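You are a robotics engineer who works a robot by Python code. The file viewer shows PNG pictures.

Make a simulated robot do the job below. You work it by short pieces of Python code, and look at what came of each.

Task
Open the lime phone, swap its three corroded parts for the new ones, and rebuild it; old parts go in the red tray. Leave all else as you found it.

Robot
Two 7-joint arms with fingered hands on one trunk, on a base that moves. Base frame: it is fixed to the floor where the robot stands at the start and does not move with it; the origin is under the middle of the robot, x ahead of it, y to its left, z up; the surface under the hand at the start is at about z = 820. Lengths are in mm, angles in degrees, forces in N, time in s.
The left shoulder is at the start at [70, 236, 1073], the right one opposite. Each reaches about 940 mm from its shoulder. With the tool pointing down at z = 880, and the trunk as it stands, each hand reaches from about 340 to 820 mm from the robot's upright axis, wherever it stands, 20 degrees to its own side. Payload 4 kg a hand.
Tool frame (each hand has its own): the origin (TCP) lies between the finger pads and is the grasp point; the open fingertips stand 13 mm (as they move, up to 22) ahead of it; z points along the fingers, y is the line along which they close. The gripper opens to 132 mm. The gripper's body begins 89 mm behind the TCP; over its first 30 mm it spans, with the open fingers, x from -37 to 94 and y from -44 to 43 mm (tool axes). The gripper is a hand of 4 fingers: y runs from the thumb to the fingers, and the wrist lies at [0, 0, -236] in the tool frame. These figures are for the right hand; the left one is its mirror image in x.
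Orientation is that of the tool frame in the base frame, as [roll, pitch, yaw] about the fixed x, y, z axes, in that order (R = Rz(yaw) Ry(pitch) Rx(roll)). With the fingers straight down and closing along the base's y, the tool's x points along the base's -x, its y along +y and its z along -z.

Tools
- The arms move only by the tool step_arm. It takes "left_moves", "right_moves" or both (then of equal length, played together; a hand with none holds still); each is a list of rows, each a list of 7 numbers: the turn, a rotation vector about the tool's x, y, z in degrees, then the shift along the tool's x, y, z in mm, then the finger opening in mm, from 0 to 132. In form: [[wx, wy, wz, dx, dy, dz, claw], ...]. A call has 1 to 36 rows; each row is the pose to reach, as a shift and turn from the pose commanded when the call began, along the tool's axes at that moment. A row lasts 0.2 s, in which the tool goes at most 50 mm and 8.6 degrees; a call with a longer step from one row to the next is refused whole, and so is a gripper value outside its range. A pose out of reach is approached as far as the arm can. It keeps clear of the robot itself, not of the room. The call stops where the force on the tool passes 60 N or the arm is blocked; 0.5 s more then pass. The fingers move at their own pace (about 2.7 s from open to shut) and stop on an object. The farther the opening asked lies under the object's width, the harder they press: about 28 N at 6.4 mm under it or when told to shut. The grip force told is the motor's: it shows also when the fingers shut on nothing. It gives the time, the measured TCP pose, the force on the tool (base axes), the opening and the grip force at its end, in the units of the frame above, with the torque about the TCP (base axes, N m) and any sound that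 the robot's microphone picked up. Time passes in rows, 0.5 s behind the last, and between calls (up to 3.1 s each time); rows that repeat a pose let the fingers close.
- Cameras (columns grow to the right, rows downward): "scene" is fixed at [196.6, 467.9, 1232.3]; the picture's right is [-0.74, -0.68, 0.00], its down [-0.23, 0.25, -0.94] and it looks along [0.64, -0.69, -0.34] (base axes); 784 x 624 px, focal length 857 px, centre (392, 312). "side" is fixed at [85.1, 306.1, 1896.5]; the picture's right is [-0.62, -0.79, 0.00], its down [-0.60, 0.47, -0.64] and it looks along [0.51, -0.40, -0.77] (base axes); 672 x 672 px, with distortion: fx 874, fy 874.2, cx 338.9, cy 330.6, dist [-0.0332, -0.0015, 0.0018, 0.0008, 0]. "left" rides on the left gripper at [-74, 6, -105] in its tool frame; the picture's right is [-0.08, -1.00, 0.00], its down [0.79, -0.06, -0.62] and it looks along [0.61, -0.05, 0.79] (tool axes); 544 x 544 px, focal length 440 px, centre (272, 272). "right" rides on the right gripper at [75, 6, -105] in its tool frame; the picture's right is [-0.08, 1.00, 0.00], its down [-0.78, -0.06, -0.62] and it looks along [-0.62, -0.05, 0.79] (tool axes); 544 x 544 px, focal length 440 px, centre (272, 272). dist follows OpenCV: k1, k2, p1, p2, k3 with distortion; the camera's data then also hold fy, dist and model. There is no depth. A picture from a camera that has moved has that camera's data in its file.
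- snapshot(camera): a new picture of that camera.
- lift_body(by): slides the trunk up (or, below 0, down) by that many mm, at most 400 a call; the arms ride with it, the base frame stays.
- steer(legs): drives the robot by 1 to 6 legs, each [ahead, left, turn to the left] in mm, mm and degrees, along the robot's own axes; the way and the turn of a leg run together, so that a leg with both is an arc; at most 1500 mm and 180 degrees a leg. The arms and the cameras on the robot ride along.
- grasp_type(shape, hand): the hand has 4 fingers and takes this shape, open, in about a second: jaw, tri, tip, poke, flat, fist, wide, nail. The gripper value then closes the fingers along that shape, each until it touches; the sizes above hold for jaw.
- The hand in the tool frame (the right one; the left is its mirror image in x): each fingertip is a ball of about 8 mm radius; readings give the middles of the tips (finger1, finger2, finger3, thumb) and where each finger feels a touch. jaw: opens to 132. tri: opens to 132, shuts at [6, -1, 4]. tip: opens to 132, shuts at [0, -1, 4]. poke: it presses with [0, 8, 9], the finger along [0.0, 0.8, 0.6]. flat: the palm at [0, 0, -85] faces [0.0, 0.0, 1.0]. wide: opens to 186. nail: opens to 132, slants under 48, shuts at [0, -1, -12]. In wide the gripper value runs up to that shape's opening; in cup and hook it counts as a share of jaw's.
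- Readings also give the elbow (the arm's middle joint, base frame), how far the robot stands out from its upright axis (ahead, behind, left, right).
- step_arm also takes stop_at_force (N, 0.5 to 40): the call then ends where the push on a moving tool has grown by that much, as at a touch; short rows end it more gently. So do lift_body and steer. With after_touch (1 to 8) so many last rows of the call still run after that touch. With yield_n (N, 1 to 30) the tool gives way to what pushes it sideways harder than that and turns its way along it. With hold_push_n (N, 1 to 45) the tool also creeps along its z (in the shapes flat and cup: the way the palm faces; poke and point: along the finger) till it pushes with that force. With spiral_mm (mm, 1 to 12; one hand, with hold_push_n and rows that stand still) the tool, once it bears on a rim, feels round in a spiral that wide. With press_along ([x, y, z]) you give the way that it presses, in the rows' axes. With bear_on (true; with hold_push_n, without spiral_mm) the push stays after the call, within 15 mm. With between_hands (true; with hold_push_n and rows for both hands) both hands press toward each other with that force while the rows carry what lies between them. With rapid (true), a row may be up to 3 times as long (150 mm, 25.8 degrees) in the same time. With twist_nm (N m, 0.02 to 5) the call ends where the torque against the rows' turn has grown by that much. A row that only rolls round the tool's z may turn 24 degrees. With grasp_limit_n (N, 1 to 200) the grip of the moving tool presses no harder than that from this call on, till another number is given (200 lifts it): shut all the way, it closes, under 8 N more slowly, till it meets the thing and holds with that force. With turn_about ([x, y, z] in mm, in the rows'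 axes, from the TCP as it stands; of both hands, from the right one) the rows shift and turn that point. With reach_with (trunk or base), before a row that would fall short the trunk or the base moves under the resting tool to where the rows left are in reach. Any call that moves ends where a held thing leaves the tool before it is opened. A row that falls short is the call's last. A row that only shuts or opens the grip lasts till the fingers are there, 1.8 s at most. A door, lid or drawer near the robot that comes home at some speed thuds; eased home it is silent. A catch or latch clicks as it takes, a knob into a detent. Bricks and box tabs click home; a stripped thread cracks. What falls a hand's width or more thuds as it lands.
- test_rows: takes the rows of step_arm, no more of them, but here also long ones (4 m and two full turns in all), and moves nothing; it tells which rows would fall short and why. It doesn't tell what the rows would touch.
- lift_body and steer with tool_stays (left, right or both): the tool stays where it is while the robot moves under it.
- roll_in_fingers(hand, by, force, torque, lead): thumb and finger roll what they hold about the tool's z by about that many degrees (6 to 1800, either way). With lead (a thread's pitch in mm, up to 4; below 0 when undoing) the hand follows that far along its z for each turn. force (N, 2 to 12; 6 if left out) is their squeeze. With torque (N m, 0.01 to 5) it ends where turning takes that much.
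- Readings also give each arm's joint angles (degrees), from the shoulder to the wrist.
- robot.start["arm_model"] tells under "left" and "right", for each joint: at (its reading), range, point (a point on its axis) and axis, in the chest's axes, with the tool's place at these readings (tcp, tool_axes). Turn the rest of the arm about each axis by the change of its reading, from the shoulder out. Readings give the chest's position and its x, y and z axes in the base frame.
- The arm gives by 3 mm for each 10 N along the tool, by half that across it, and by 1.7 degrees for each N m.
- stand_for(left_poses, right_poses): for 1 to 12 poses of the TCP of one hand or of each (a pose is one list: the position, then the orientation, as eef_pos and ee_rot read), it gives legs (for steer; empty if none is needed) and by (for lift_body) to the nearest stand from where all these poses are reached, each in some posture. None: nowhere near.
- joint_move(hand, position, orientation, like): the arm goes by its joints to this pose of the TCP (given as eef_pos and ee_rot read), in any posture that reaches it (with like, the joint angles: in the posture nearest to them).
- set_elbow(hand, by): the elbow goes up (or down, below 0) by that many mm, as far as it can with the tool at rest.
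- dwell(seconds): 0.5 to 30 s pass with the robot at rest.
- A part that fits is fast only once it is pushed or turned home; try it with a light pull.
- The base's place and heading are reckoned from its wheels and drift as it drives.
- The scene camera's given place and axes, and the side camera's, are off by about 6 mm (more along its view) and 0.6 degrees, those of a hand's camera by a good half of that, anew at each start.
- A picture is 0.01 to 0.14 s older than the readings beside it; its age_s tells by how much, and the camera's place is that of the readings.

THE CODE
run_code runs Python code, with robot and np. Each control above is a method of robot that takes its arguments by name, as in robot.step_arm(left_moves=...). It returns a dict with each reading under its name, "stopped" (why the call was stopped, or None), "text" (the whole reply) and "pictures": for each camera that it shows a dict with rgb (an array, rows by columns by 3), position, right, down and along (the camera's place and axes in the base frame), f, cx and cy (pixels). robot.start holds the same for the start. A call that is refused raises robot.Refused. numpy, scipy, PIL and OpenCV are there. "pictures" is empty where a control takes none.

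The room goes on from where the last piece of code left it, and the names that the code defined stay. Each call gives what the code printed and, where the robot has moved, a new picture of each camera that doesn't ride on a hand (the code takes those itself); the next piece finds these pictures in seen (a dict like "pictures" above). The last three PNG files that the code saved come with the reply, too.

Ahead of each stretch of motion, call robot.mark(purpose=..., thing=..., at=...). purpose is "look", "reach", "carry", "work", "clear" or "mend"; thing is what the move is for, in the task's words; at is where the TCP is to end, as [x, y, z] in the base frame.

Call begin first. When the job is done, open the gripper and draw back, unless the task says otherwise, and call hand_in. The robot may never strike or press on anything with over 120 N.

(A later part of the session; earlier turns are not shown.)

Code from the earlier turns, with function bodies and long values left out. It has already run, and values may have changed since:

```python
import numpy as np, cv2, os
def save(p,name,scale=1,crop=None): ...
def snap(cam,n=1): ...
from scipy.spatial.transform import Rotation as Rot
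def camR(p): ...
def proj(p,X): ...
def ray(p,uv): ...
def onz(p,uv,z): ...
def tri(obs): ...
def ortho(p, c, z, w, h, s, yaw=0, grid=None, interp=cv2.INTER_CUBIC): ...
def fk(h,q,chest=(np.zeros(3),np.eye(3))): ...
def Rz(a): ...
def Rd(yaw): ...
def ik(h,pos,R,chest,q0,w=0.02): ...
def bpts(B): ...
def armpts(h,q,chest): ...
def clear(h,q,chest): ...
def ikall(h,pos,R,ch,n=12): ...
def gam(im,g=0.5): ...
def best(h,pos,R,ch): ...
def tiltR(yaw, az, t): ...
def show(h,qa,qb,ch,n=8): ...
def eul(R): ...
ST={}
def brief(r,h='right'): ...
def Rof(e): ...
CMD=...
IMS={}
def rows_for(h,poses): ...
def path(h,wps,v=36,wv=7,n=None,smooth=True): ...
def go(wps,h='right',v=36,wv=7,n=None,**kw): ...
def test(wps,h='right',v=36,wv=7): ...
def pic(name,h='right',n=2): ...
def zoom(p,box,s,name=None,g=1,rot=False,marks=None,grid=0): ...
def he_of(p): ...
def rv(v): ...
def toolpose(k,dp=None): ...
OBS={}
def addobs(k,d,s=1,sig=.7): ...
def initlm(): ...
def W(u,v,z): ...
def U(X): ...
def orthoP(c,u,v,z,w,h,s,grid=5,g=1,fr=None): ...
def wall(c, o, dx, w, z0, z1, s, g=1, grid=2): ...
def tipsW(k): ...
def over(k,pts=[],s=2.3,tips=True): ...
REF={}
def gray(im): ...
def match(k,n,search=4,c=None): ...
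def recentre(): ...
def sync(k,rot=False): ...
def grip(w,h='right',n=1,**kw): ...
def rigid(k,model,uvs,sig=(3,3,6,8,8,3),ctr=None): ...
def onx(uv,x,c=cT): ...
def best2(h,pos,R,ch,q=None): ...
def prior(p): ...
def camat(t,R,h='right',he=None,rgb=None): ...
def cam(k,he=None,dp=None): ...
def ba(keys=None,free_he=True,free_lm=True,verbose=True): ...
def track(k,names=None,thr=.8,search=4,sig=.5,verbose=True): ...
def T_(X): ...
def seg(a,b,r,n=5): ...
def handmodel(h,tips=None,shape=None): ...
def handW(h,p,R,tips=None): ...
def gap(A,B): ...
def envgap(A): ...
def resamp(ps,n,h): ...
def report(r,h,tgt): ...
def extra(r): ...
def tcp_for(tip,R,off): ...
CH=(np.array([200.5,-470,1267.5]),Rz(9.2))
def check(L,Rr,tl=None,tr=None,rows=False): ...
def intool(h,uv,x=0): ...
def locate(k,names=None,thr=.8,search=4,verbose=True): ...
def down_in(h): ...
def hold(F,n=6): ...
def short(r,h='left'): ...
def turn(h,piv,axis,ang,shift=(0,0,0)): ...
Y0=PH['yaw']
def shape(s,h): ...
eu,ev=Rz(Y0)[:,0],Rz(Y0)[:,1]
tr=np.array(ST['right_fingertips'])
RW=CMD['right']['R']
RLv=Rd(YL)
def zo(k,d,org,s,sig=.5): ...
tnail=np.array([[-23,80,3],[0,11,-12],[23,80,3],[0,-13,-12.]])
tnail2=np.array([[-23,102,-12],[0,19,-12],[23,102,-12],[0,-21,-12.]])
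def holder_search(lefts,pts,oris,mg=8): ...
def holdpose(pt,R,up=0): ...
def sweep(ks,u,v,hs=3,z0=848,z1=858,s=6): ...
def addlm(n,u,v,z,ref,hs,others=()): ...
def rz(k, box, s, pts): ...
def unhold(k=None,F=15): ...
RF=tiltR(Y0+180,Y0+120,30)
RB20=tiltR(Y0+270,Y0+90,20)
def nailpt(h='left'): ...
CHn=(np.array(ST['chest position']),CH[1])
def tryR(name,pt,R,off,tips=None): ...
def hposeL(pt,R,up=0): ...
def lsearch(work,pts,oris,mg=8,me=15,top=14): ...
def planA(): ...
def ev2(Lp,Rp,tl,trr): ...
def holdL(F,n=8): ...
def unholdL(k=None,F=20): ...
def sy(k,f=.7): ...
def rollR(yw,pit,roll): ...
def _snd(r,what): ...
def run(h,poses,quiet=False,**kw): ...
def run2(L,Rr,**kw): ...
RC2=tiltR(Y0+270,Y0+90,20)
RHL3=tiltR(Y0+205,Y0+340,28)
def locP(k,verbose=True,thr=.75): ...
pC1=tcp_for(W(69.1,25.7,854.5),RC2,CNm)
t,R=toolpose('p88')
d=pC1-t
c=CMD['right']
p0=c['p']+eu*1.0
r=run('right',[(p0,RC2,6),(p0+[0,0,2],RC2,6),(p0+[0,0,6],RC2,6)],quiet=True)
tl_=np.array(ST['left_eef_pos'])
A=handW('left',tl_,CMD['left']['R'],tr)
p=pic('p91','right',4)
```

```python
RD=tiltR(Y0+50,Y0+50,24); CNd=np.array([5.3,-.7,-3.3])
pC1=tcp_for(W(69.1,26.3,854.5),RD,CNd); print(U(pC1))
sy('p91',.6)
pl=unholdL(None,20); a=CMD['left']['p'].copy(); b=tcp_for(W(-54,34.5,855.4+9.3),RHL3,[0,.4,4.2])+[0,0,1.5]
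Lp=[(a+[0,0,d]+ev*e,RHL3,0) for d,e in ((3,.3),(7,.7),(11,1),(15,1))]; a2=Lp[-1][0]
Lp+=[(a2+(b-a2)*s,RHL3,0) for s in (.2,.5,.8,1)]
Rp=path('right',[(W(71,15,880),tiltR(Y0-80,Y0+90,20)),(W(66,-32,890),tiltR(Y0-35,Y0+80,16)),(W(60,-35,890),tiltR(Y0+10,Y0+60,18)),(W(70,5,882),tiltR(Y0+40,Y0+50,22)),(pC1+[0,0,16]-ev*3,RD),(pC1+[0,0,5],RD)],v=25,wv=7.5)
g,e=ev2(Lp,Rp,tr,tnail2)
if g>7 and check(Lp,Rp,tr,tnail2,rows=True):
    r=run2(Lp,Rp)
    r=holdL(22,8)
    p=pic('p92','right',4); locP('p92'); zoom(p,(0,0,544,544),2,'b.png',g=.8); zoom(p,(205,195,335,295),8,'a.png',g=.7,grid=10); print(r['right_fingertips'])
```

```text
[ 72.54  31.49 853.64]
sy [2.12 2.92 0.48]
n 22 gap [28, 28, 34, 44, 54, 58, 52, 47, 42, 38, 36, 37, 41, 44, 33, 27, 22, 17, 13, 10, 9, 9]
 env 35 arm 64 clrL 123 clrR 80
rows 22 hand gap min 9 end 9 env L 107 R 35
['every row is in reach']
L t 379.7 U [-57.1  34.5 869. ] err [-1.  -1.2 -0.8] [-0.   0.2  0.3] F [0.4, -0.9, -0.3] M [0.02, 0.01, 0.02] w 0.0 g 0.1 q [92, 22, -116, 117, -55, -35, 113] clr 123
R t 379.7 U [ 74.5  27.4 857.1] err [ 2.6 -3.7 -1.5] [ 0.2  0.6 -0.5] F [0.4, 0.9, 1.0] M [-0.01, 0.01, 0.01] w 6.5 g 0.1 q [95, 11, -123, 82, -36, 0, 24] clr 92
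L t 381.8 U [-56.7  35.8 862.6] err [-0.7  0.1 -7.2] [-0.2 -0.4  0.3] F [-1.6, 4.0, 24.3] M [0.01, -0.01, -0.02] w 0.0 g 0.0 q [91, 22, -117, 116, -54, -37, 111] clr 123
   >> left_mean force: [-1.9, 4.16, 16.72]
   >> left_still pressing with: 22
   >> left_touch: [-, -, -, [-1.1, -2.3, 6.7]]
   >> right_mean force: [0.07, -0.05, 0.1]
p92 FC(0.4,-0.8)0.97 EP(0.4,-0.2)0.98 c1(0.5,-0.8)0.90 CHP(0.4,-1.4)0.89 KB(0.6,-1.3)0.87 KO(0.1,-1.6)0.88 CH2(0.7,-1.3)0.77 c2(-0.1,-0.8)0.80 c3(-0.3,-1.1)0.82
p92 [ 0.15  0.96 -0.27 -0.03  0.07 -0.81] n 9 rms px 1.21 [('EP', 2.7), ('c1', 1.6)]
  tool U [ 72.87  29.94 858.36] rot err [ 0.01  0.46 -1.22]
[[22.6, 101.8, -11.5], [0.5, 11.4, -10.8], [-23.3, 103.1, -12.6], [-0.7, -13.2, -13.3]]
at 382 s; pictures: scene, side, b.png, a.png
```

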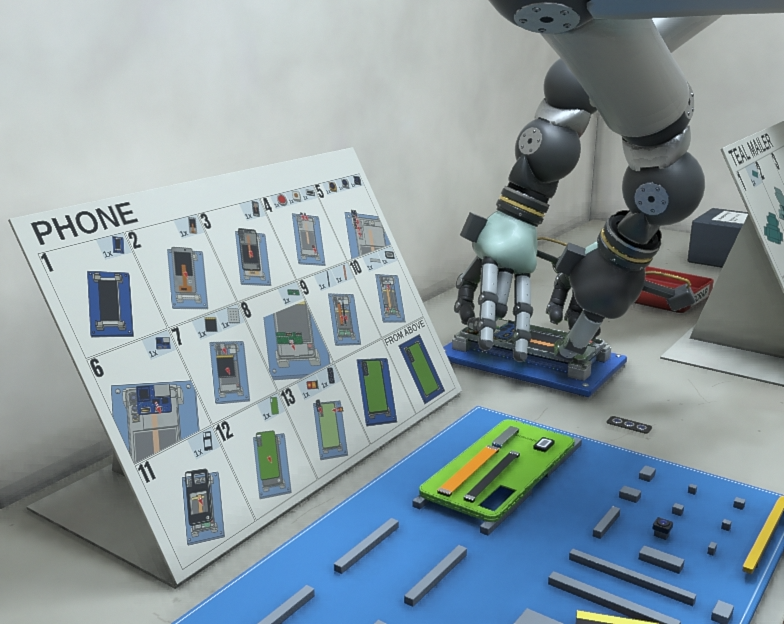

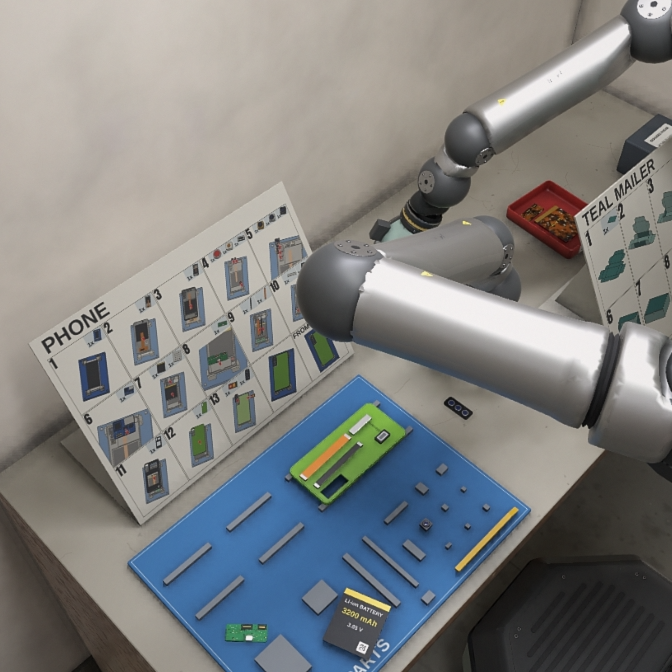

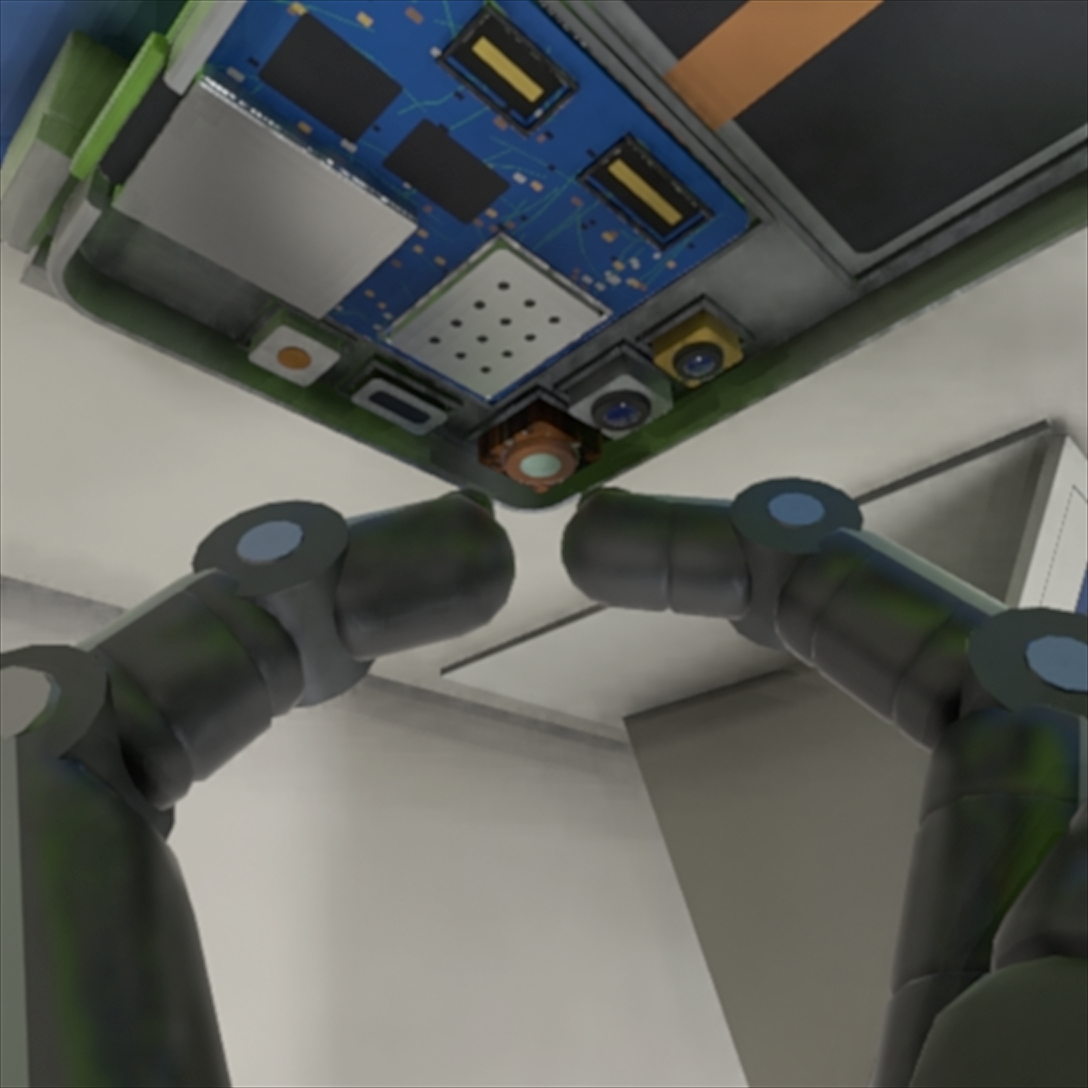

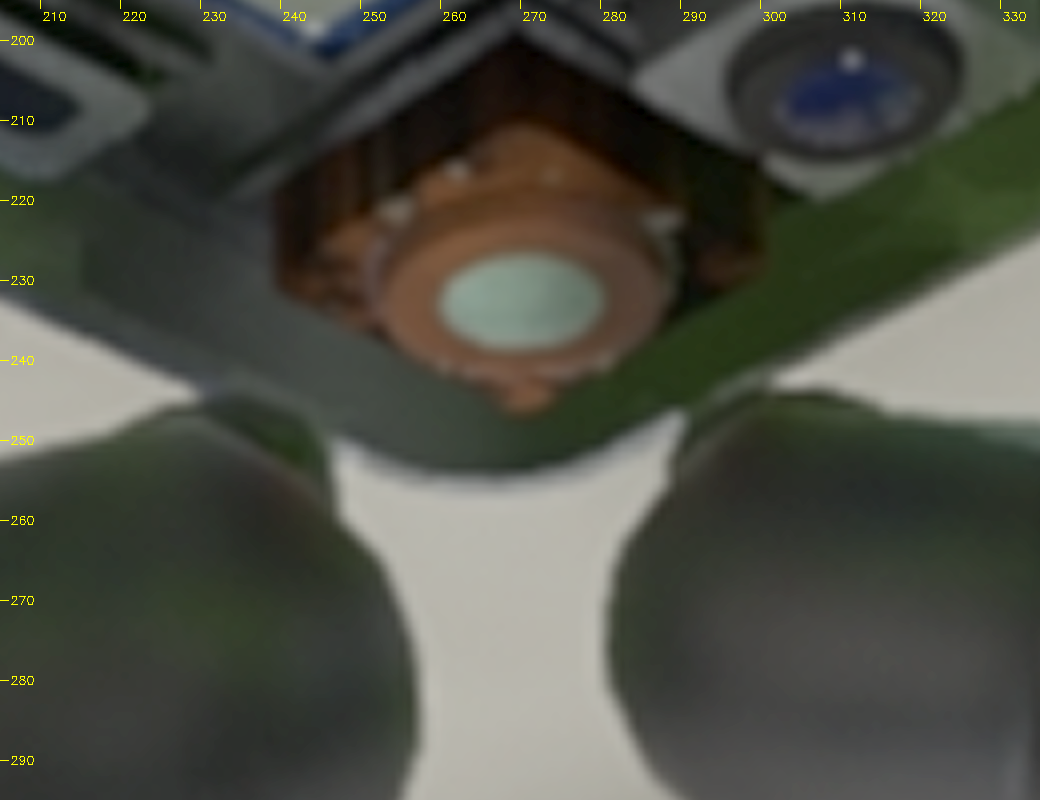

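```python
def locP(k,verbose=True,thr=.75,loose=3):
    names=[n for n in REF if not (n[0] in 'SD' and n[1:].isdigit())]
    IMS[k]['loose']=loose
    for kk in [kk for kk in OBS if kk[0]==k and kk[1] not in names]: OBS.pop(kk)
    return locate(k,names,thr,verbose=verbose)
locP('p92')
print(intool('right',(245,247.5),6.2),intool('right',(290,247),5))
t,R=toolpose('p92'); b=onz(cam('p92'),(270.3,232.5),855.7); print('barrel',U(b),'in tool',R.T@(b-t))
sy('p92',.75)
r=run('right',[(pC1+[0,0,d],RD,6) for d in (3.5,2.3,1.6)],quiet=True); short(r,'right')
p=pic('p93','right',4); locP('p93'); zoom(p,(205,195,335,295),8,'a.png',g=.7,grid=10)
t,R=toolpose('p93'); print('left to do',Rz(-Y0)@(pC1-t))
```

```text
p92 FC(-0.1,-0.0)0.97 EP(0.1,0.8)0.98 c1(0.4,-0.2)0.90 CHP(-0.1,-0.2)0.89 KB(0.1,0.1)0.88 KO(-0.1,-0.2)0.88 CH2(0.0,-0.0)0.77 c2(-0.0,0.2)0.81 c3(-0.2,0.0)0.83
p92 [ 0.17  0.96 -0.3  -0.11  0.16 -0.85] n 9 rms px 0.83 [('c1', 1.6), ('KB', 1.3)]
  tool U [ 72.89  29.93 858.32] rot err [-0.07  0.54 -1.26]
[ 6.2  -6.43 -6.76] [ 5.    5.66 -6.16]
barrel [ 69.12  26.22 855.7 ] in tool [5.89 0.36 0.28]
sy [ 0.35 -1.55 -0.32]
U [ 72.4  29.  856.6] F [0.1, 0.8, -0.3] w 6.5 g 0.0 oF 23.9 []
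p93 FC(0.9,-1.0)0.97 EP(1.0,-1.0)0.99 c1(1.0,-1.0)0.93 CHP(0.9,-1.6)0.87 KB(1.1,-1.5)0.91 KO(0.7,-1.7)0.89 CH2(1.2,-1.5)0.76 c3(0.3,-1.3)0.81
p93 [-0.57  1.18 -0.22  0.02  0.13 -0.63] n 8 rms px 0.78 []
  tool U [ 72.75  30.9  855.76] rot err [ 0.11  0.61 -1.08]
left to do [-0.21  0.59 -2.12]
at 384 s; pictures: scene, side, a.png
```

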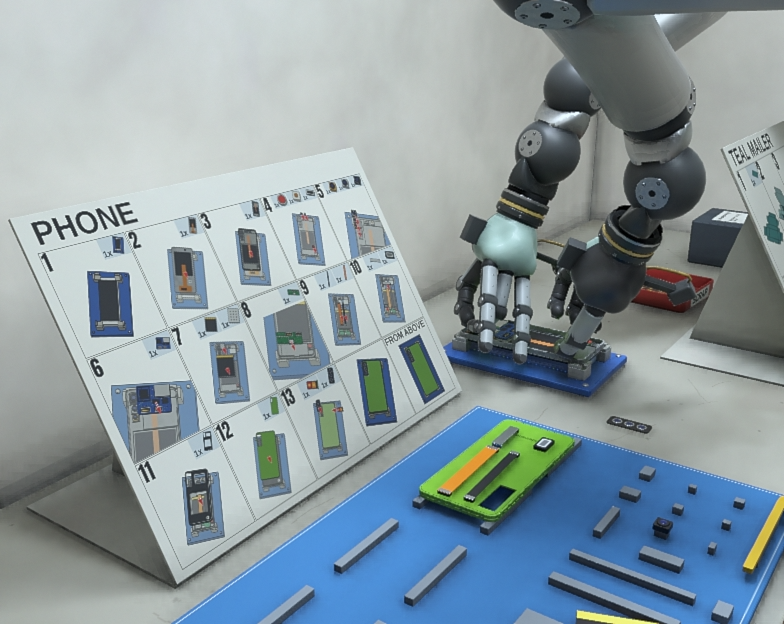

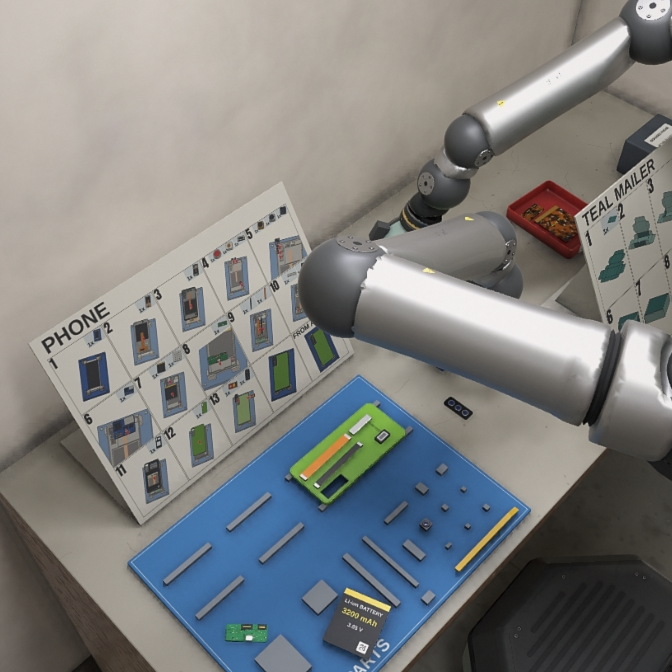

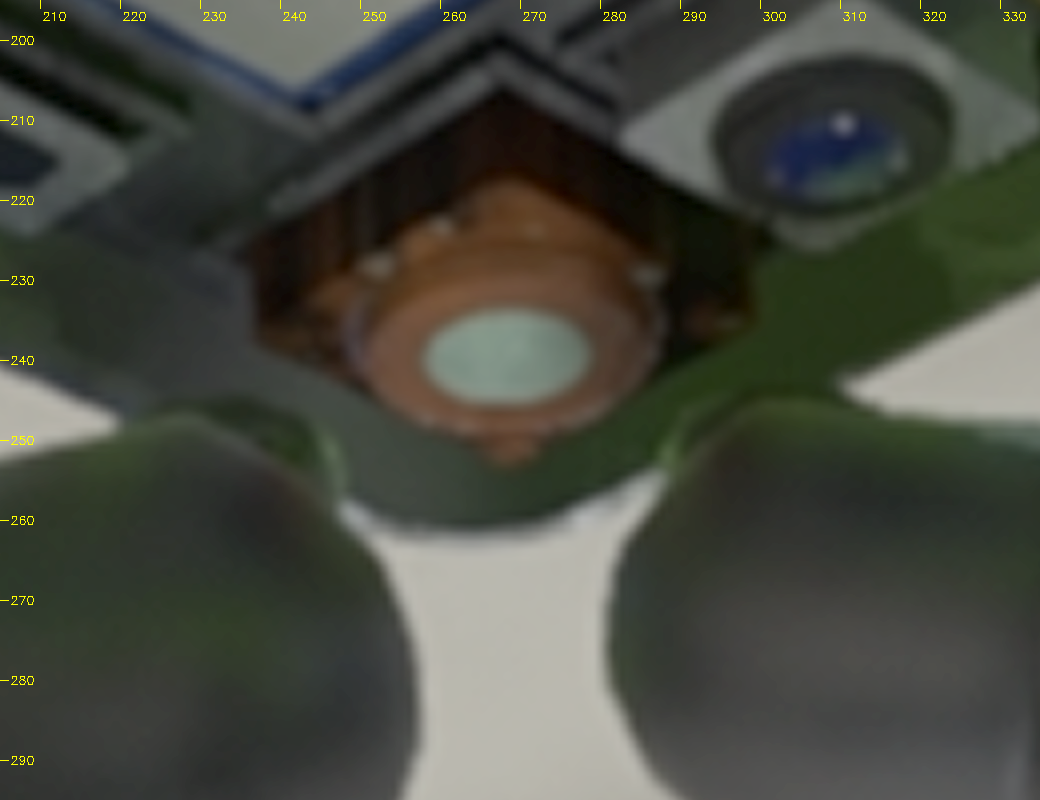

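```python
c=CMD['right']; d=(pC1-t); p0=c['p']+d*[.7,.7,0]+[0,0,-1.3]
r=run('right',[(p0,RD,6)],quiet=True)
r=run('right',[(p0,RD,6)]*5,quiet=True,hold_push_n=3,press_along=down_in('right')); short(r,'right')
p=pic('p94','right',4); locP('p94'); zoom(p,(205,195,335,295),8,'a.png',g=.7,grid=10)
t,R=toolpose('p94'); print('left to do',Rz(-Y0)@(pC1-t))
def touchU(r,h,k):
    import re
    ln=[l for l in r['text'].split('\n') if l.startswith(h+'_touch')]
    t,R=toolpose(k)
    for m in re.findall(r'\[([-\d.]+), ([-\d.]+), ([-\d.]+)\]',ln[0] if ln else ''): print('  touch at',U(t+R@np.array(m,float)).round(1))
touchU(r,'right','p94')
```

```text
U [ 72.5  31.6 853.4] F [-0.3, -1.4, 3.7] w 6.1 g 0.1 oF 22.0 ['right_mean force: [0.6, -0.87, 3.28]', 'right_touch: [-, [4.5, 12.8, -2.3], -, [5.3, -9.5, -2.5]]']
p94 FC(0.2,-0.9)0.97 EP(0.2,-0.2)0.98 c1(0.1,-1.1)0.94 CHP(0.4,-1.4)0.89 KB(0.8,-1.3)0.92 KO(0.3,-1.7)0.89 c3(-0.1,-1.5)0.80
p94 [-0.31  0.49  0.38 -0.1   0.23 -0.86] n 8 rms px 0.95 [('EP', 1.9)]
  tool U [ 72.38  31.45 853.83] rot err [-0.07  0.59 -1.33]
left to do [ 0.15  0.03 -0.18]
  touch at [ 59.4  36.1 854.2]
  touch at [ 75.6  20.8 853.9]
at 386 s; pictures: scene, side, a.png
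```

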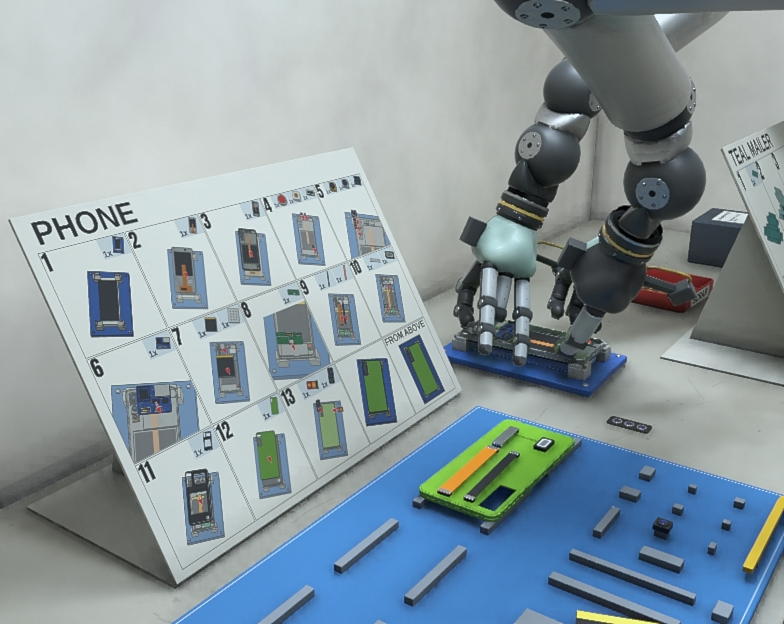

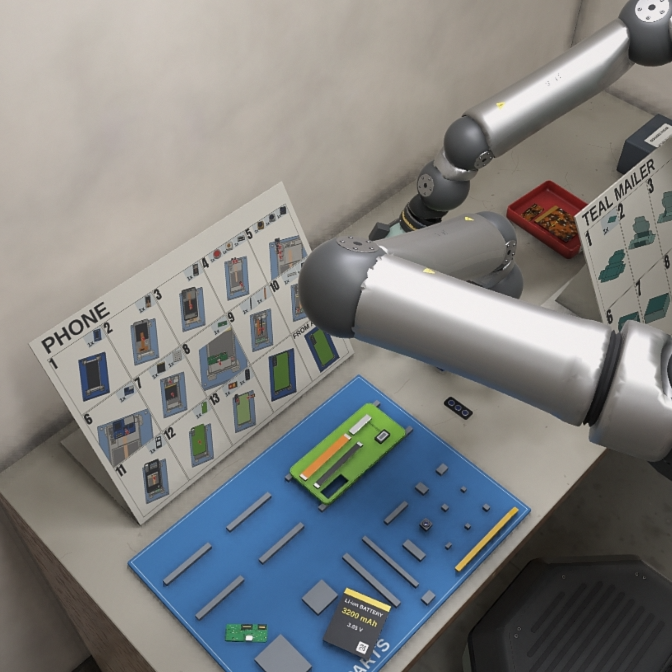

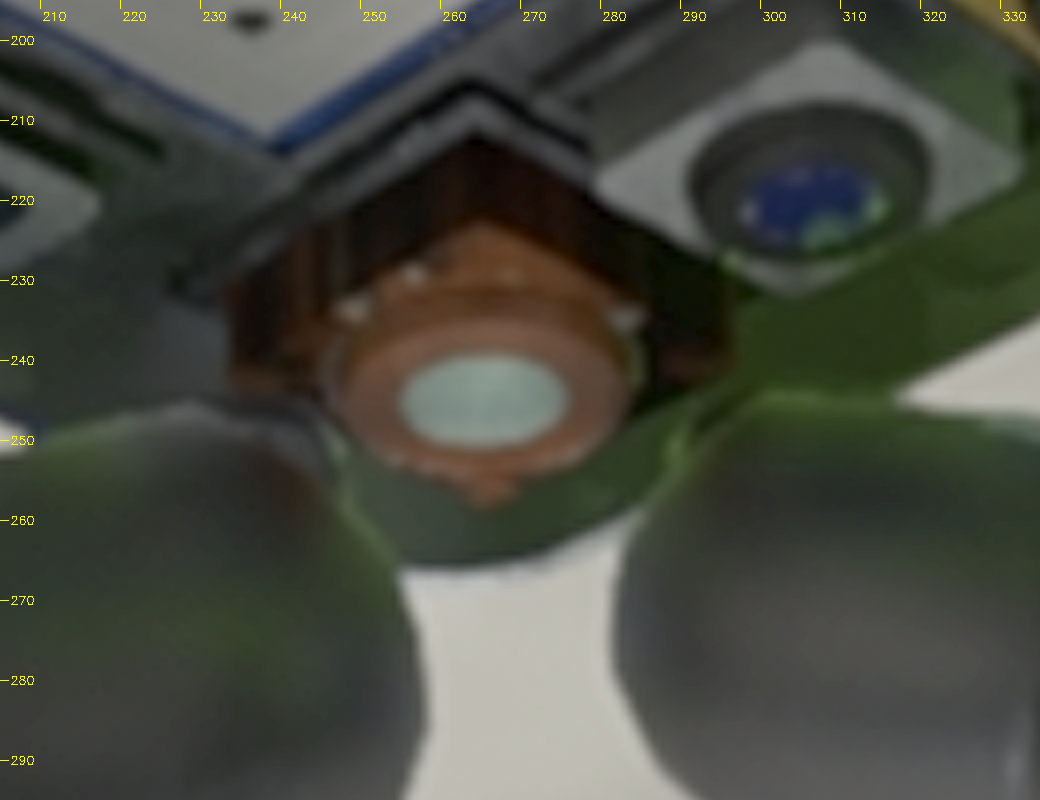

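```python
robot.mark(purpose='work',thing='corroded camera',at=(pC1+[0,0,5]).round(0).tolist())
c=CMD['right']
r=run('right',[(c['p'],RD,0)]*6,quiet=True,hold_push_n=4,press_along=down_in('right'),grasp_limit_n=7); short(r,'right'); print(r['right_fingertips'])
p=pic('p95','right',4); locP('p95'); zoom(p,(205,195,335,295),8,'a.png',g=.7,grid=10); touchU(r,'right','p95')
```

```text
R t 387.1 U [ 72.1  29.1 853.1] err [ 0.  -2.6 -0.3] [ 0.   0.6 -0.7] F [2.0, -1.4, 1.3] M [-0.02, 0.03, 0.01] w 0.4 g 4.9 q [94, 11, -123, 81, -36, 0, 24] clr 90
   >> left_mean force: [-0.32, -1.51, 21.59]
   >> left_still pressing with: 22
   >> left_touch: [-, -, -, [-1.5, -6.6, 9.5]]
   >> right_mean force: [0.79, -0.99, 3.04]
   >> right_touch: [-, -, -, [2.9, -3.8, -7.7]]
   >> heard: pop
   >> stopped in row 6 (right hand): the held thing left the tool; the commanded pose is now the measured one
!!!! heard: pop
U [ 72.1  29.1 853.1] F [2.0, -1.4, 1.3] w 0.4 g 4.9 oF 21.9 ['right_mean force: [0.79, -0.99, 3.04]', 'right_touch: [-, -, -, [2.9, -3.8, -7.7]]', 'heard: pop', 'stopped in row 6 (right hand): the held thing left the tool; the commanded pose is now the measured one']
[[22.6, 86.8, -0.2], [-0.4, 5.1, -13.2], [-22.7, 90.7, -2.9], [-0.4, -10.0, -13.3]]
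p95 FC(-1.0,-1.9)0.97 EP(-1.0,-2.3)0.98 CHP(-0.7,-2.4)0.89 KB(-0.4,-2.3)0.92 KO(-0.8,-2.8)0.88 c3(-1.3,-2.7)0.80
p95 [ 0.47  1.73  0.73  0.17  0.13 -0.66] n 6 rms px 0.80 []
  tool U [ 73.49  30.57 853.31] rot err [ 0.18  0.58 -1.12]
  touch at [ 72.6  23.7 859.1]
at 387 s; pictures: scene, side, a.png
```

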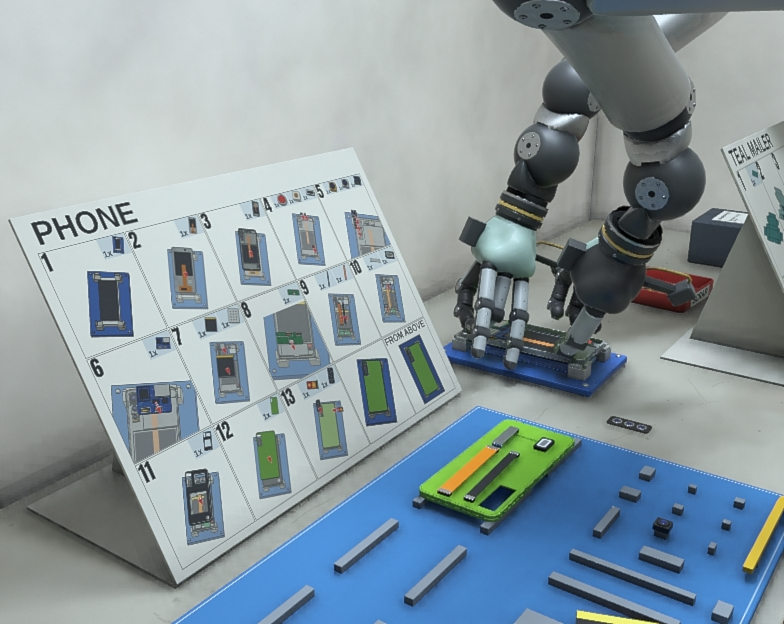

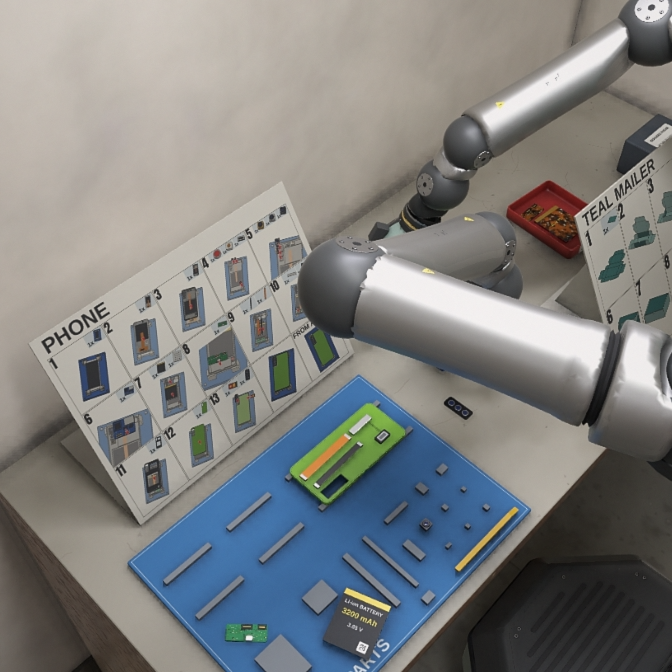

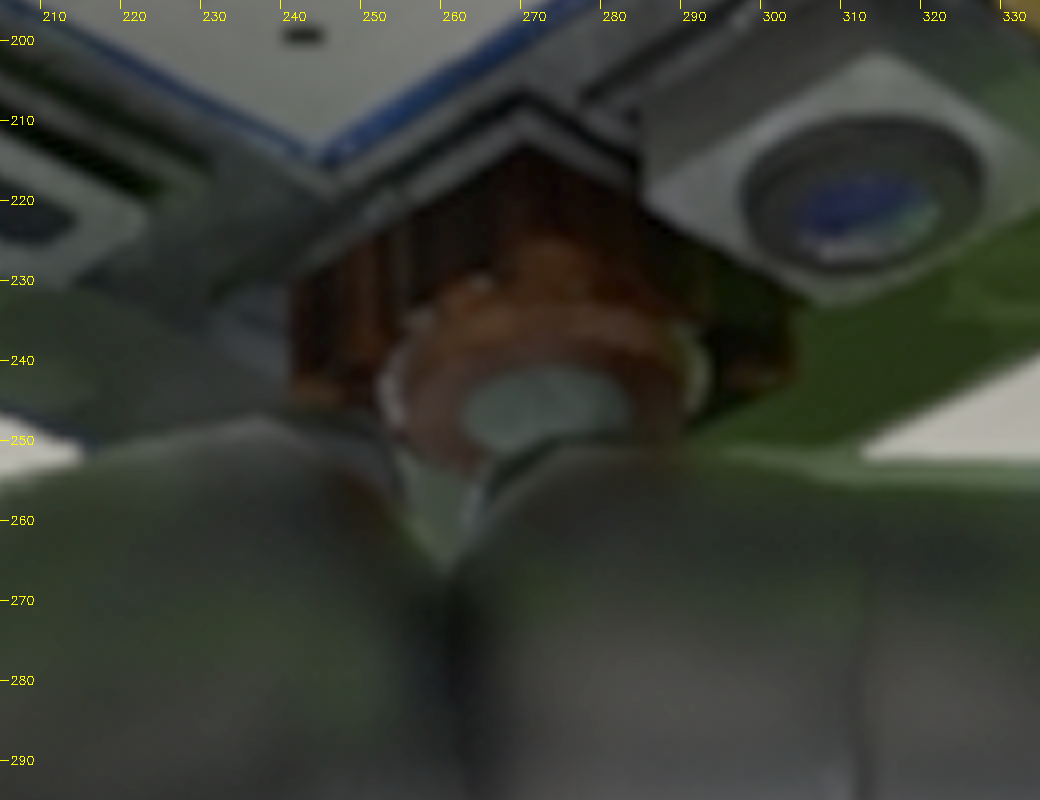

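```python
REF.pop('c1',None)
robot.mark(purpose='mend',thing='corroded camera',at=(pC1+[0,0,8]).round(0).tolist())
c=CMD['right']; p0=c['p'].copy()
r=run('right',[(p0,RD,7.2),(p0+[0,0,2],RD,7.2),(p0+[0,0,7],RD,7.2)],quiet=True); short(r,'right')
p=pic('p96','right',4); locP('p96'); zoom(p,(205,175,335,275),8,'a.png',g=.7,grid=10)
def Ru(a): return Rot.from_rotvec(eu*np.radians(a)).as_matrix()
RE=Ru(8)@tiltR(Y0+180,Y0,20); CNe=np.array([-5.5,-.7,-3.3])
pE=tcp_for(W(69.0,25.1,853.7),RE,CNe); q,e=best2('right',pE,RE,CHn,[95,11,-123,82,-36,0,-100]); print(U(pE),q.round(0),e,clear('right',q,CHn),envgap(handW('right',pE,RE,tnail2)))
for t_ in (tnail,[[-23,95,-5],[0,11,-12],[23,95,-5],[0,-13,-12]],tnail2): print([U(pE+RE@np.array(x,float)).round(0) for x in t_])
for az,pit in ((0,20),(180,20),(180,15)):
    R=Ru(8)@tiltR(Y0+180,Y0+az,pit); off=np.array([-5.5 if az==0 else 5.5,-.9,-3.3])
    for nm,pt in (('mat',(-253,290,837.8)),('phone',(69,25.1,853.7))):
        for dz in (0,60,-60):
            p_=tcp_for(W(*pt),R,off); ch=(CHn[0]+[0,0,dz],CHn[1]); q,e=best2('left',p_,R,ch); print(az,pit,nm,dz,q.round(0),'e %.1f'%e,'clr %.0f'%clear('left',q,ch))
```

```text
U [ 71.4  29.9 859. ] F [0.2, 0.8, 0.3] w 6.7 g 0.1 oF 20.0 []
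p96 FC(0.4,-1.8)0.97 EP(0.4,-1.1)0.98 CHP(0.5,-2.3)0.89 KB(0.8,-2.2)0.83 KO(0.3,-2.6)0.88 c2(-0.1,-2.2)0.77 c3(-0.1,-2.4)0.85
p96 [-0.32  1.72  0.2   0.08  0.09 -0.81] n 7 rms px 0.69 [('KB', 1.4)]
  tool U [ 71.96  31.22 859.72] rot err [ 0.17  0.52 -1.2 ]
[ 75.3   24.58 852.39] [  97.    4. -125.   80.  -45.   -6. -100.] 0.002366741426369386 79.68855937564587 41.82463734006855
[array([ 55., -53., 831.]), array([ 71.,  12., 862.]), array([ 98., -55., 846.]), array([ 71.,  36., 865.])]
[array([ 52., -69., 836.]), array([ 71.,  12., 862.]), array([ 95., -71., 852.]), array([ 71.,  36., 865.])]
[array([ 50., -77., 842.]), array([ 71.,   4., 861.]), array([ 93., -79., 857.]), array([ 71.,  44., 866.])]
0 20 mat 0 [  65.   62. -103.  143.  -83.  -55.   81.] e 13.0 clr 266
0 20 mat 60 [  80.   57. -134.  137.  -51.  -61.   65.] e 0.0 clr 278
0 20 mat -60 [  83.   61. -109.  143.  -83.  -39.   81.] e 53.7 clr 226
0 20 phone 0 [  87.    3. -109.   71.  -71.  -18.   68.] e 0.0 clr 80
0 20 phone 60 [  82.    0. -114.   65.  -64.  -19.   65.] e 0.0 clr 80
0 20 phone -60 [  98.    2. -114.   77.  -71.   -8.   73.] e 0.0 clr 80
180 20 mat 0 [  97.   47. -129.  123.  -72.    3.   73.] e 0.0 clr 226
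180 20 mat 60 [  83.   47. -121.  115.  -74.   -4.   68.] e 0.0 clr 226
180 20 mat -60 [ 103.   50. -123.  129.  -80.   10.   76.] e 0.0 clr 226
180 20 phone 0 [  89.  -18. -146.   31.  -71.   55.   52.] e 42.3 clr 62
180 20 phone 60 [  82.  -18. -146.   27.  -67.   51.   54.] e 50.9 clr 61
180 20 phone -60 [  96.  -18. -146.   35.  -74.   59.   51.] e 37.8 clr 62
180 15 mat 0 [  96.   49. -127.  127.  -73.   -3.   75.] e 0.0 clr 234
180 15 mat 60 [  82.   49. -120.  119.  -73.  -11.   70.] e 0.0 clr 234
180 15 mat -60 [ 105.   52. -125.  134.  -78.    5.   78.] e 0.0 clr 234
180 15 phone 0 [  88.  -20. -146.   29.  -71.   52.   53.] e 25.7 clr 66
180 15 phone 60 [  82.  -19. -146.   26.  -66.   48.   54.] e 34.6 clr 65
180 15 phone -60 [  95.  -19. -146.   33.  -74.   57.   51.] e 21.0 clr 67
at 389 s; pictures: scene, side, a.png
```

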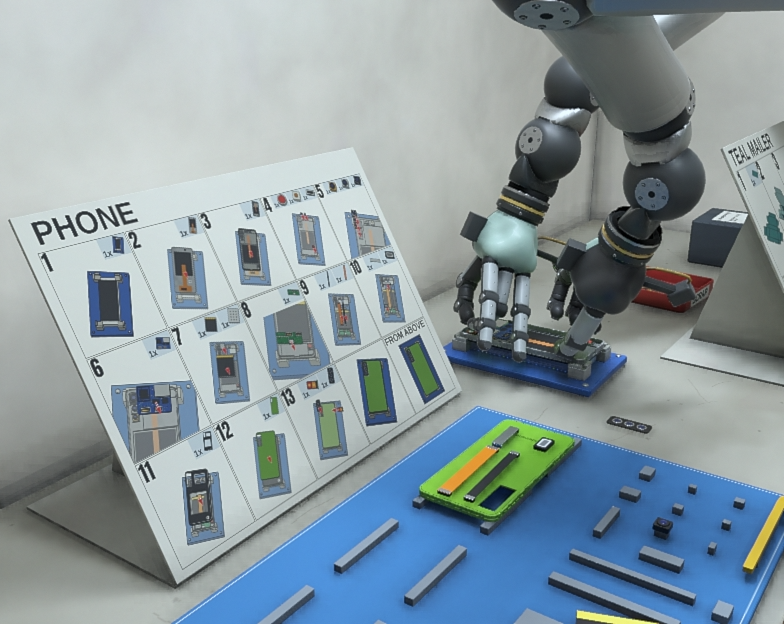

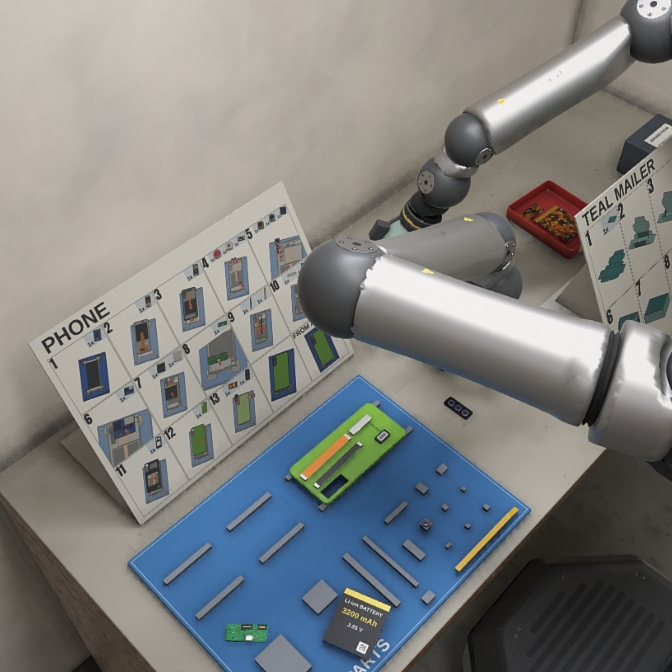

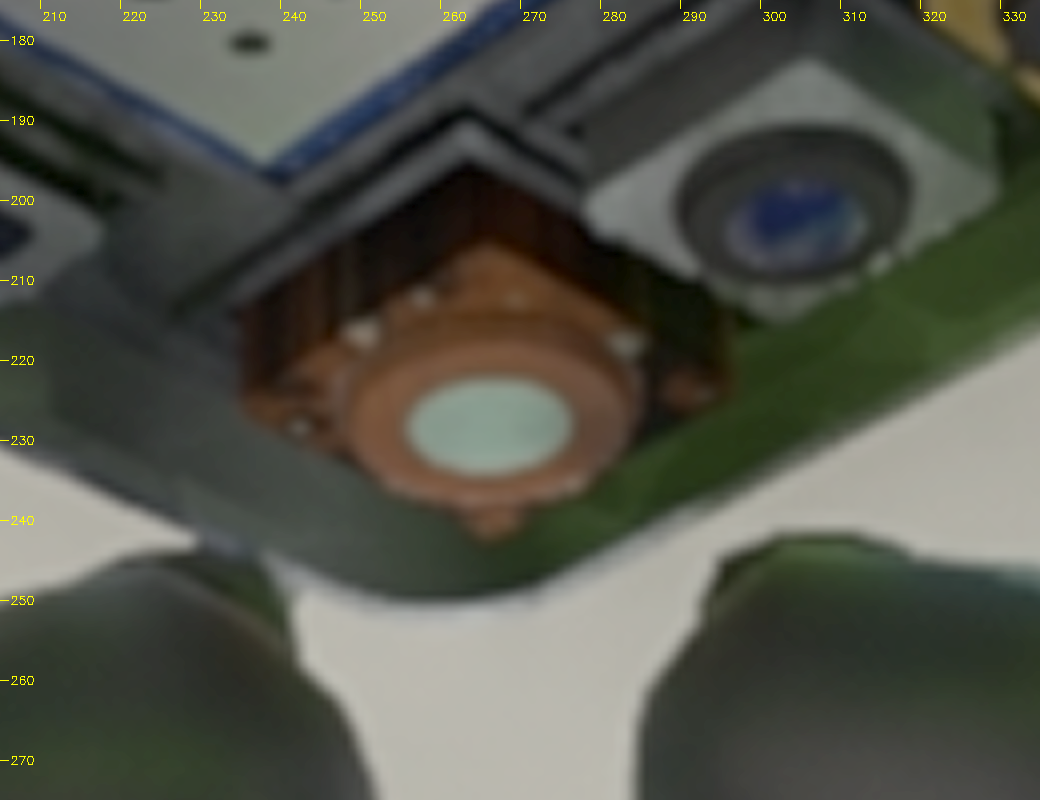

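```python
RN=tiltR(Y0+180,Y0,8); CNn=np.array([-3.6,-1.0,-3.3])
pN=tcp_for(W(-253,291,838.6),RN,CNn); print(U(pN)); q,e=best2('left',pN,RN,CHn); print(q.round(0),e)
robot.mark(purpose='reach',thing='new camera',at=pN.round(0).tolist())
sy('p96',.5)
unholdL(None,22); a=CMD['left']['p'].copy()
Lp=[(a+[0,0,d],RHL3,0) for d in (4,9,15,23,33)]
CMD['left']['p']=Lp[-1][0].copy(); Lp+=path('left',[(W(-85,70,905),tiltR(Y0+198,Y0+345,22)),(W(-190,210,905),tiltR(Y0+185,Y0,12)),(pN+[0,0,42],RN)],v=32,wv=6); CMD['left']['p']=a.copy()
c=CMD['right']; b=c['p'].copy()
Rp=[(b+[0,0,d],RD,7.2) for d in (1,3,6,10,14,18)]
CMD['right']['p']=Rp[-1][0].copy()
Rp+=path('right',[(W(73,28,884),tiltR(Y0+75,Y0+45,22)),(W(74,26,890),tiltR(Y0+125,Y0+30,21)),(pE+[0,0,24],Ru(6)@tiltR(Y0+172,Y0+3,20)),(pE+[0,0,6],RE)],v=25,wv=7.5); CMD['right']['p']=b.copy()
g,e=ev2(Lp,Rp,tr,tnail2)
if g>7 and check(Lp,Rp,tr,tnail2,rows=True):
    r=run2(Lp,Rp)
    p=pic('p97','right',4); locP('p97'); zoom(p,(0,0,544,544),2,'b.png',g=.8); zoom(p,(205,215,335,315),8,'a.png',g=.7,grid=10); print(r['right_fingertips'])
```

```text
[-248.98  290.    835.83]
[  96.   68. -130.  141.  -61.  -32.   65.] 0.013695509909452418
sy [-0.18  2.14 -0.38]
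n 26 gap [10, 9, 9, 9, 9, 13, 26, 47, 68, 85, 106, 132, 162, 193, 227, 262, 276, 279, 277, 275, 274, 275, 276, 277, 279, 280]
 env 37 arm 60 clrL 119 clrR 81
rows 26 hand gap min 9 end 280 env L 99 R 37
['left hand would fall short: row 16, 17, 18, 19, 20, 21, 22, 23, 24, 25, 26 (row 16: joint 4, 5 at its end (1 is at the shoulder); short by 33.0 mm and 2.0 degrees; the last pose is in reach with the trunk moved by 50.0 mm; with reach_with the robot looks for a place from which the rows are in reach)']
at 389 s; pictures: scene, side
```

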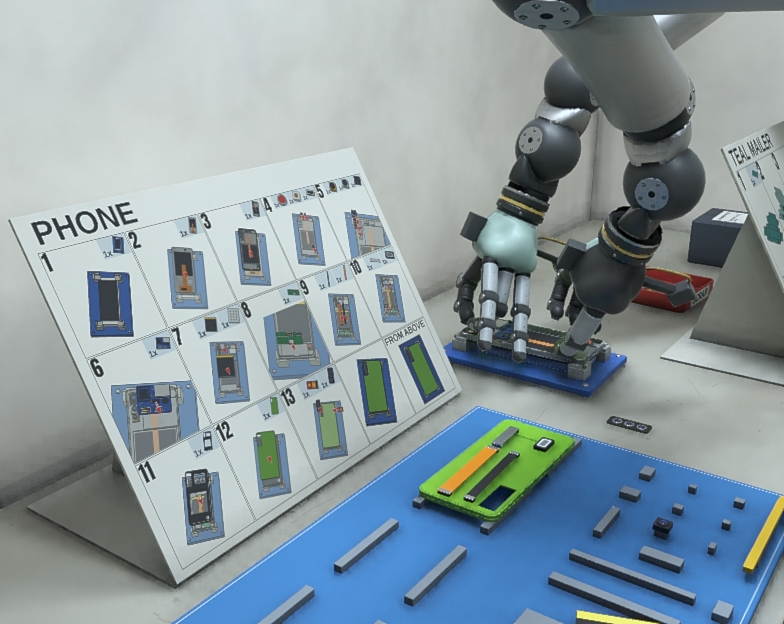

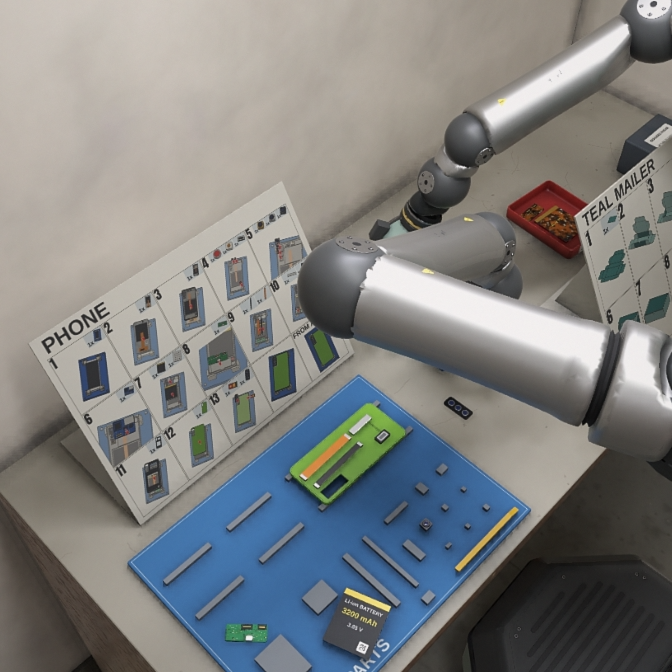

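```python
print(ST['trunk travel left (down, up)'])
for dz in (70,):
    ch=(CHn[0]+[0,0,dz],CHn[1])
    for h,nm,p_,R,q0_ in (('right','cam',pE,RE,[95,11,-123,82,-36,0,-100]),('right','tray',W(-80,-350,830),tiltR(Y0+180,Y0,5),[95,55,-120,95,-50,0,-140]),('right','tray2',W(15,-385,830),tiltR(Y0+90,Y0+60,10),[95,55,-120,95,-50,0,-60]),
        ('right','RF',holdpose((56,-21,854),RF),RF,[90,9,-122,52,-48,47,-122]),('right','RW',holdpose((54,26,855),RW),RW,[90,9,-122,52,-48,47,-150]),
        ('left','newcam hover',pN+[0,0,45],RN,None),('left','via',W(-190,210,905),tiltR(Y0+185,Y0,12),None),('left','cam seat',W(73,25,852),RN,None),('left','shield',W(58,5,868),RB20,None),('left','shield2',W(58,5,868),tiltR(Y0+270,Y0+270,15),None),
        ('left','batt',W(-277,453,845),tiltR(Y0+112,Y0-68,15),None),('left','batt hov',W(-277,453,890),tiltR(Y0+112,Y0-68,15),None),('left','sub',W(-186,557,830),tiltR(Y0+135,Y0-45,10),None),('left','glass',W(-159,96,825),RLv,None)):
        q,e=best2(h,p_,R,ch,q0_); print(dz,h,nm,q.round(0),'e %.1f'%e,'clr %.0f'%clear(h,q,ch))
```

```text
[-754.0, 186.0]
70 right cam [  87.    3. -125.   72.  -42.  -10. -106.] e 0.0 clr 80
70 right tray [  85.   57. -122.  101.  -52.  -12. -139.] e 0.0 clr 32
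70 right tray2 [  83.   51. -119.   75.  -47.   10.  -62.] e 0.0 clr 86
70 right RF [  81.    3. -127.   38.  -47.   51. -128.] e 0.0 clr 124
70 right RW [  83.   -9. -127.   36.  -57.   39. -166.] e 0.0 clr 80
70 left newcam hover [  91.   67. -130.  138.  -57.  -35.   61.] e 0.0 clr 283
70 left via [  93.   46. -124.  135.  -63.  -32.   88.] e 0.0 clr 247
70 left cam seat [  81.    2. -111.   55.  -63.   -3.   56.] e 0.0 clr 63
70 left shield [  81.  -22. -131.   30.  -77.   16.  146.] e 24.6 clr 107
70 left shield2 [  83.    8. -113.   60.  -54.   14.  146.] e 0.0 clr 59
70 left batt [  79.   99. -120.  115.  -43.   -2.  -59.] e 0.0 clr 295
70 left batt hov [  88.  105. -118.  120.  -55.   -1.  -58.] e 0.0 clr 314
70 left sub [  78.   87. -116.   92.  -45.    4.  -41.] e 0.0 clr 212
70 left glass [  80.   23. -117.  107.  -63.  -17.   82.] e 0.0 clr 147
at 389 s; pictures: none, as the robot has not moved
```

```python
r=robot.lift_body(by=70); ST.update({k:v for k,v in r.items() if k not in('pictures','text')}); _snd(r,'lift'); print(r['stopped'],U(r['left_eef_pos']),U(r['right_eef_pos']),r['left_contact_force'],r['chest position'])
CHn=(np.array(ST['chest position']),CH[1])
CMD['left']['p']=np.array(r['left_eef_pos']); CMD['right']['p']=CMD['right']['p']+[0,0,70]
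Lp=path('left',[(W(-95,85,925),tiltR(Y0+198,Y0+345,20)),(W(-190,210,910),tiltR(Y0+185,Y0,12)),(pN+[0,0,42],RN)],v=32,wv=6)
b=CMD['right']['p'].copy()
Rp=[(b,RD,7.2)]*2+path('right',[(W(73,28,920),tiltR(Y0+75,Y0+45,22)),(W(74,26,900),tiltR(Y0+125,Y0+30,21)),(pE+[0,0,24],Ru(6)@tiltR(Y0+172,Y0+3,20)),(pE+[0,0,6],RE)],v=25,wv=7.5)
g,e=ev2(Lp,Rp,tr,tnail2)
if g>5 and check(Lp,Rp,tr,tnail2,rows=True):
    r=run2(Lp,Rp)
    p=pic('p97','right',4); locP('p97'); zoom(p,(0,0,544,544),2,'b.png',g=.8); zoom(p,(205,215,335,315),8,'a.png',g=.7,grid=10); print(r['right_fingertips'])
```

```text
None [-54.58  35.44 927.1 ] [ 73.59  29.26 928.7 ] [-0.2, -0.5, -0.4] [203.3, -468.0, 1345.4]
n 22 gap [11, 21, 35, 55, 84, 103, 126, 155, 185, 218, 254, 279, 285, 281, 278, 276, 275, 275, 276, 277, 279, 280]
 env 43 arm 69 clrL 127 clrR 81
rows 22 hand gap min 11 end 280 env L 101 R 43
['every row is in reach']
L t 395.3 U [-253.7  289.6  876.7] err [-4.6 -1.1 -1.1] [ 0.  -0.2  0.4] F [-0.6, 0.3, 0.6] M [0.03, 0.0, -0.02] w 0.0 g 0.1 q [82, 68, -124, 137, -56, -37, 58] clr 286
R t 395.3 U [ 75.5  25.5 857.4] err [ 0.1  1.  -1. ] [-0.1  0.8 -1. ] F [-0.2, 0.3, 0.3] M [0.0, -0.03, 0.01] w 6.2 g 0.0 q [87, 2, -125, 72, -42, -9, -104] clr 78
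p97 EP(0.9,-2.3)0.79 CHP(-0.3,-0.3)0.80 KB(-0.6,-0.6)0.93 KO(-0.9,-0.8)0.87 c3(-0.7,-0.3)0.81
p97 [-1.05  0.83 -1.92 -0.45 -0.49  0.43] n 5 rms px 2.40 [('EP', 4.6), ('CHP', 2.0)]
  tool U [ 74.64  26.98 855.87] rot err [-0.45  0.08 -0.21]
[[23.3, 101.3, -10.1], [-0.2, 11.2, -9.8], [-22.5, 101.5, -11.6], [0.1, -12.1, -11.5]]
at 395 s; pictures: scene, side, b.png, a.png
```

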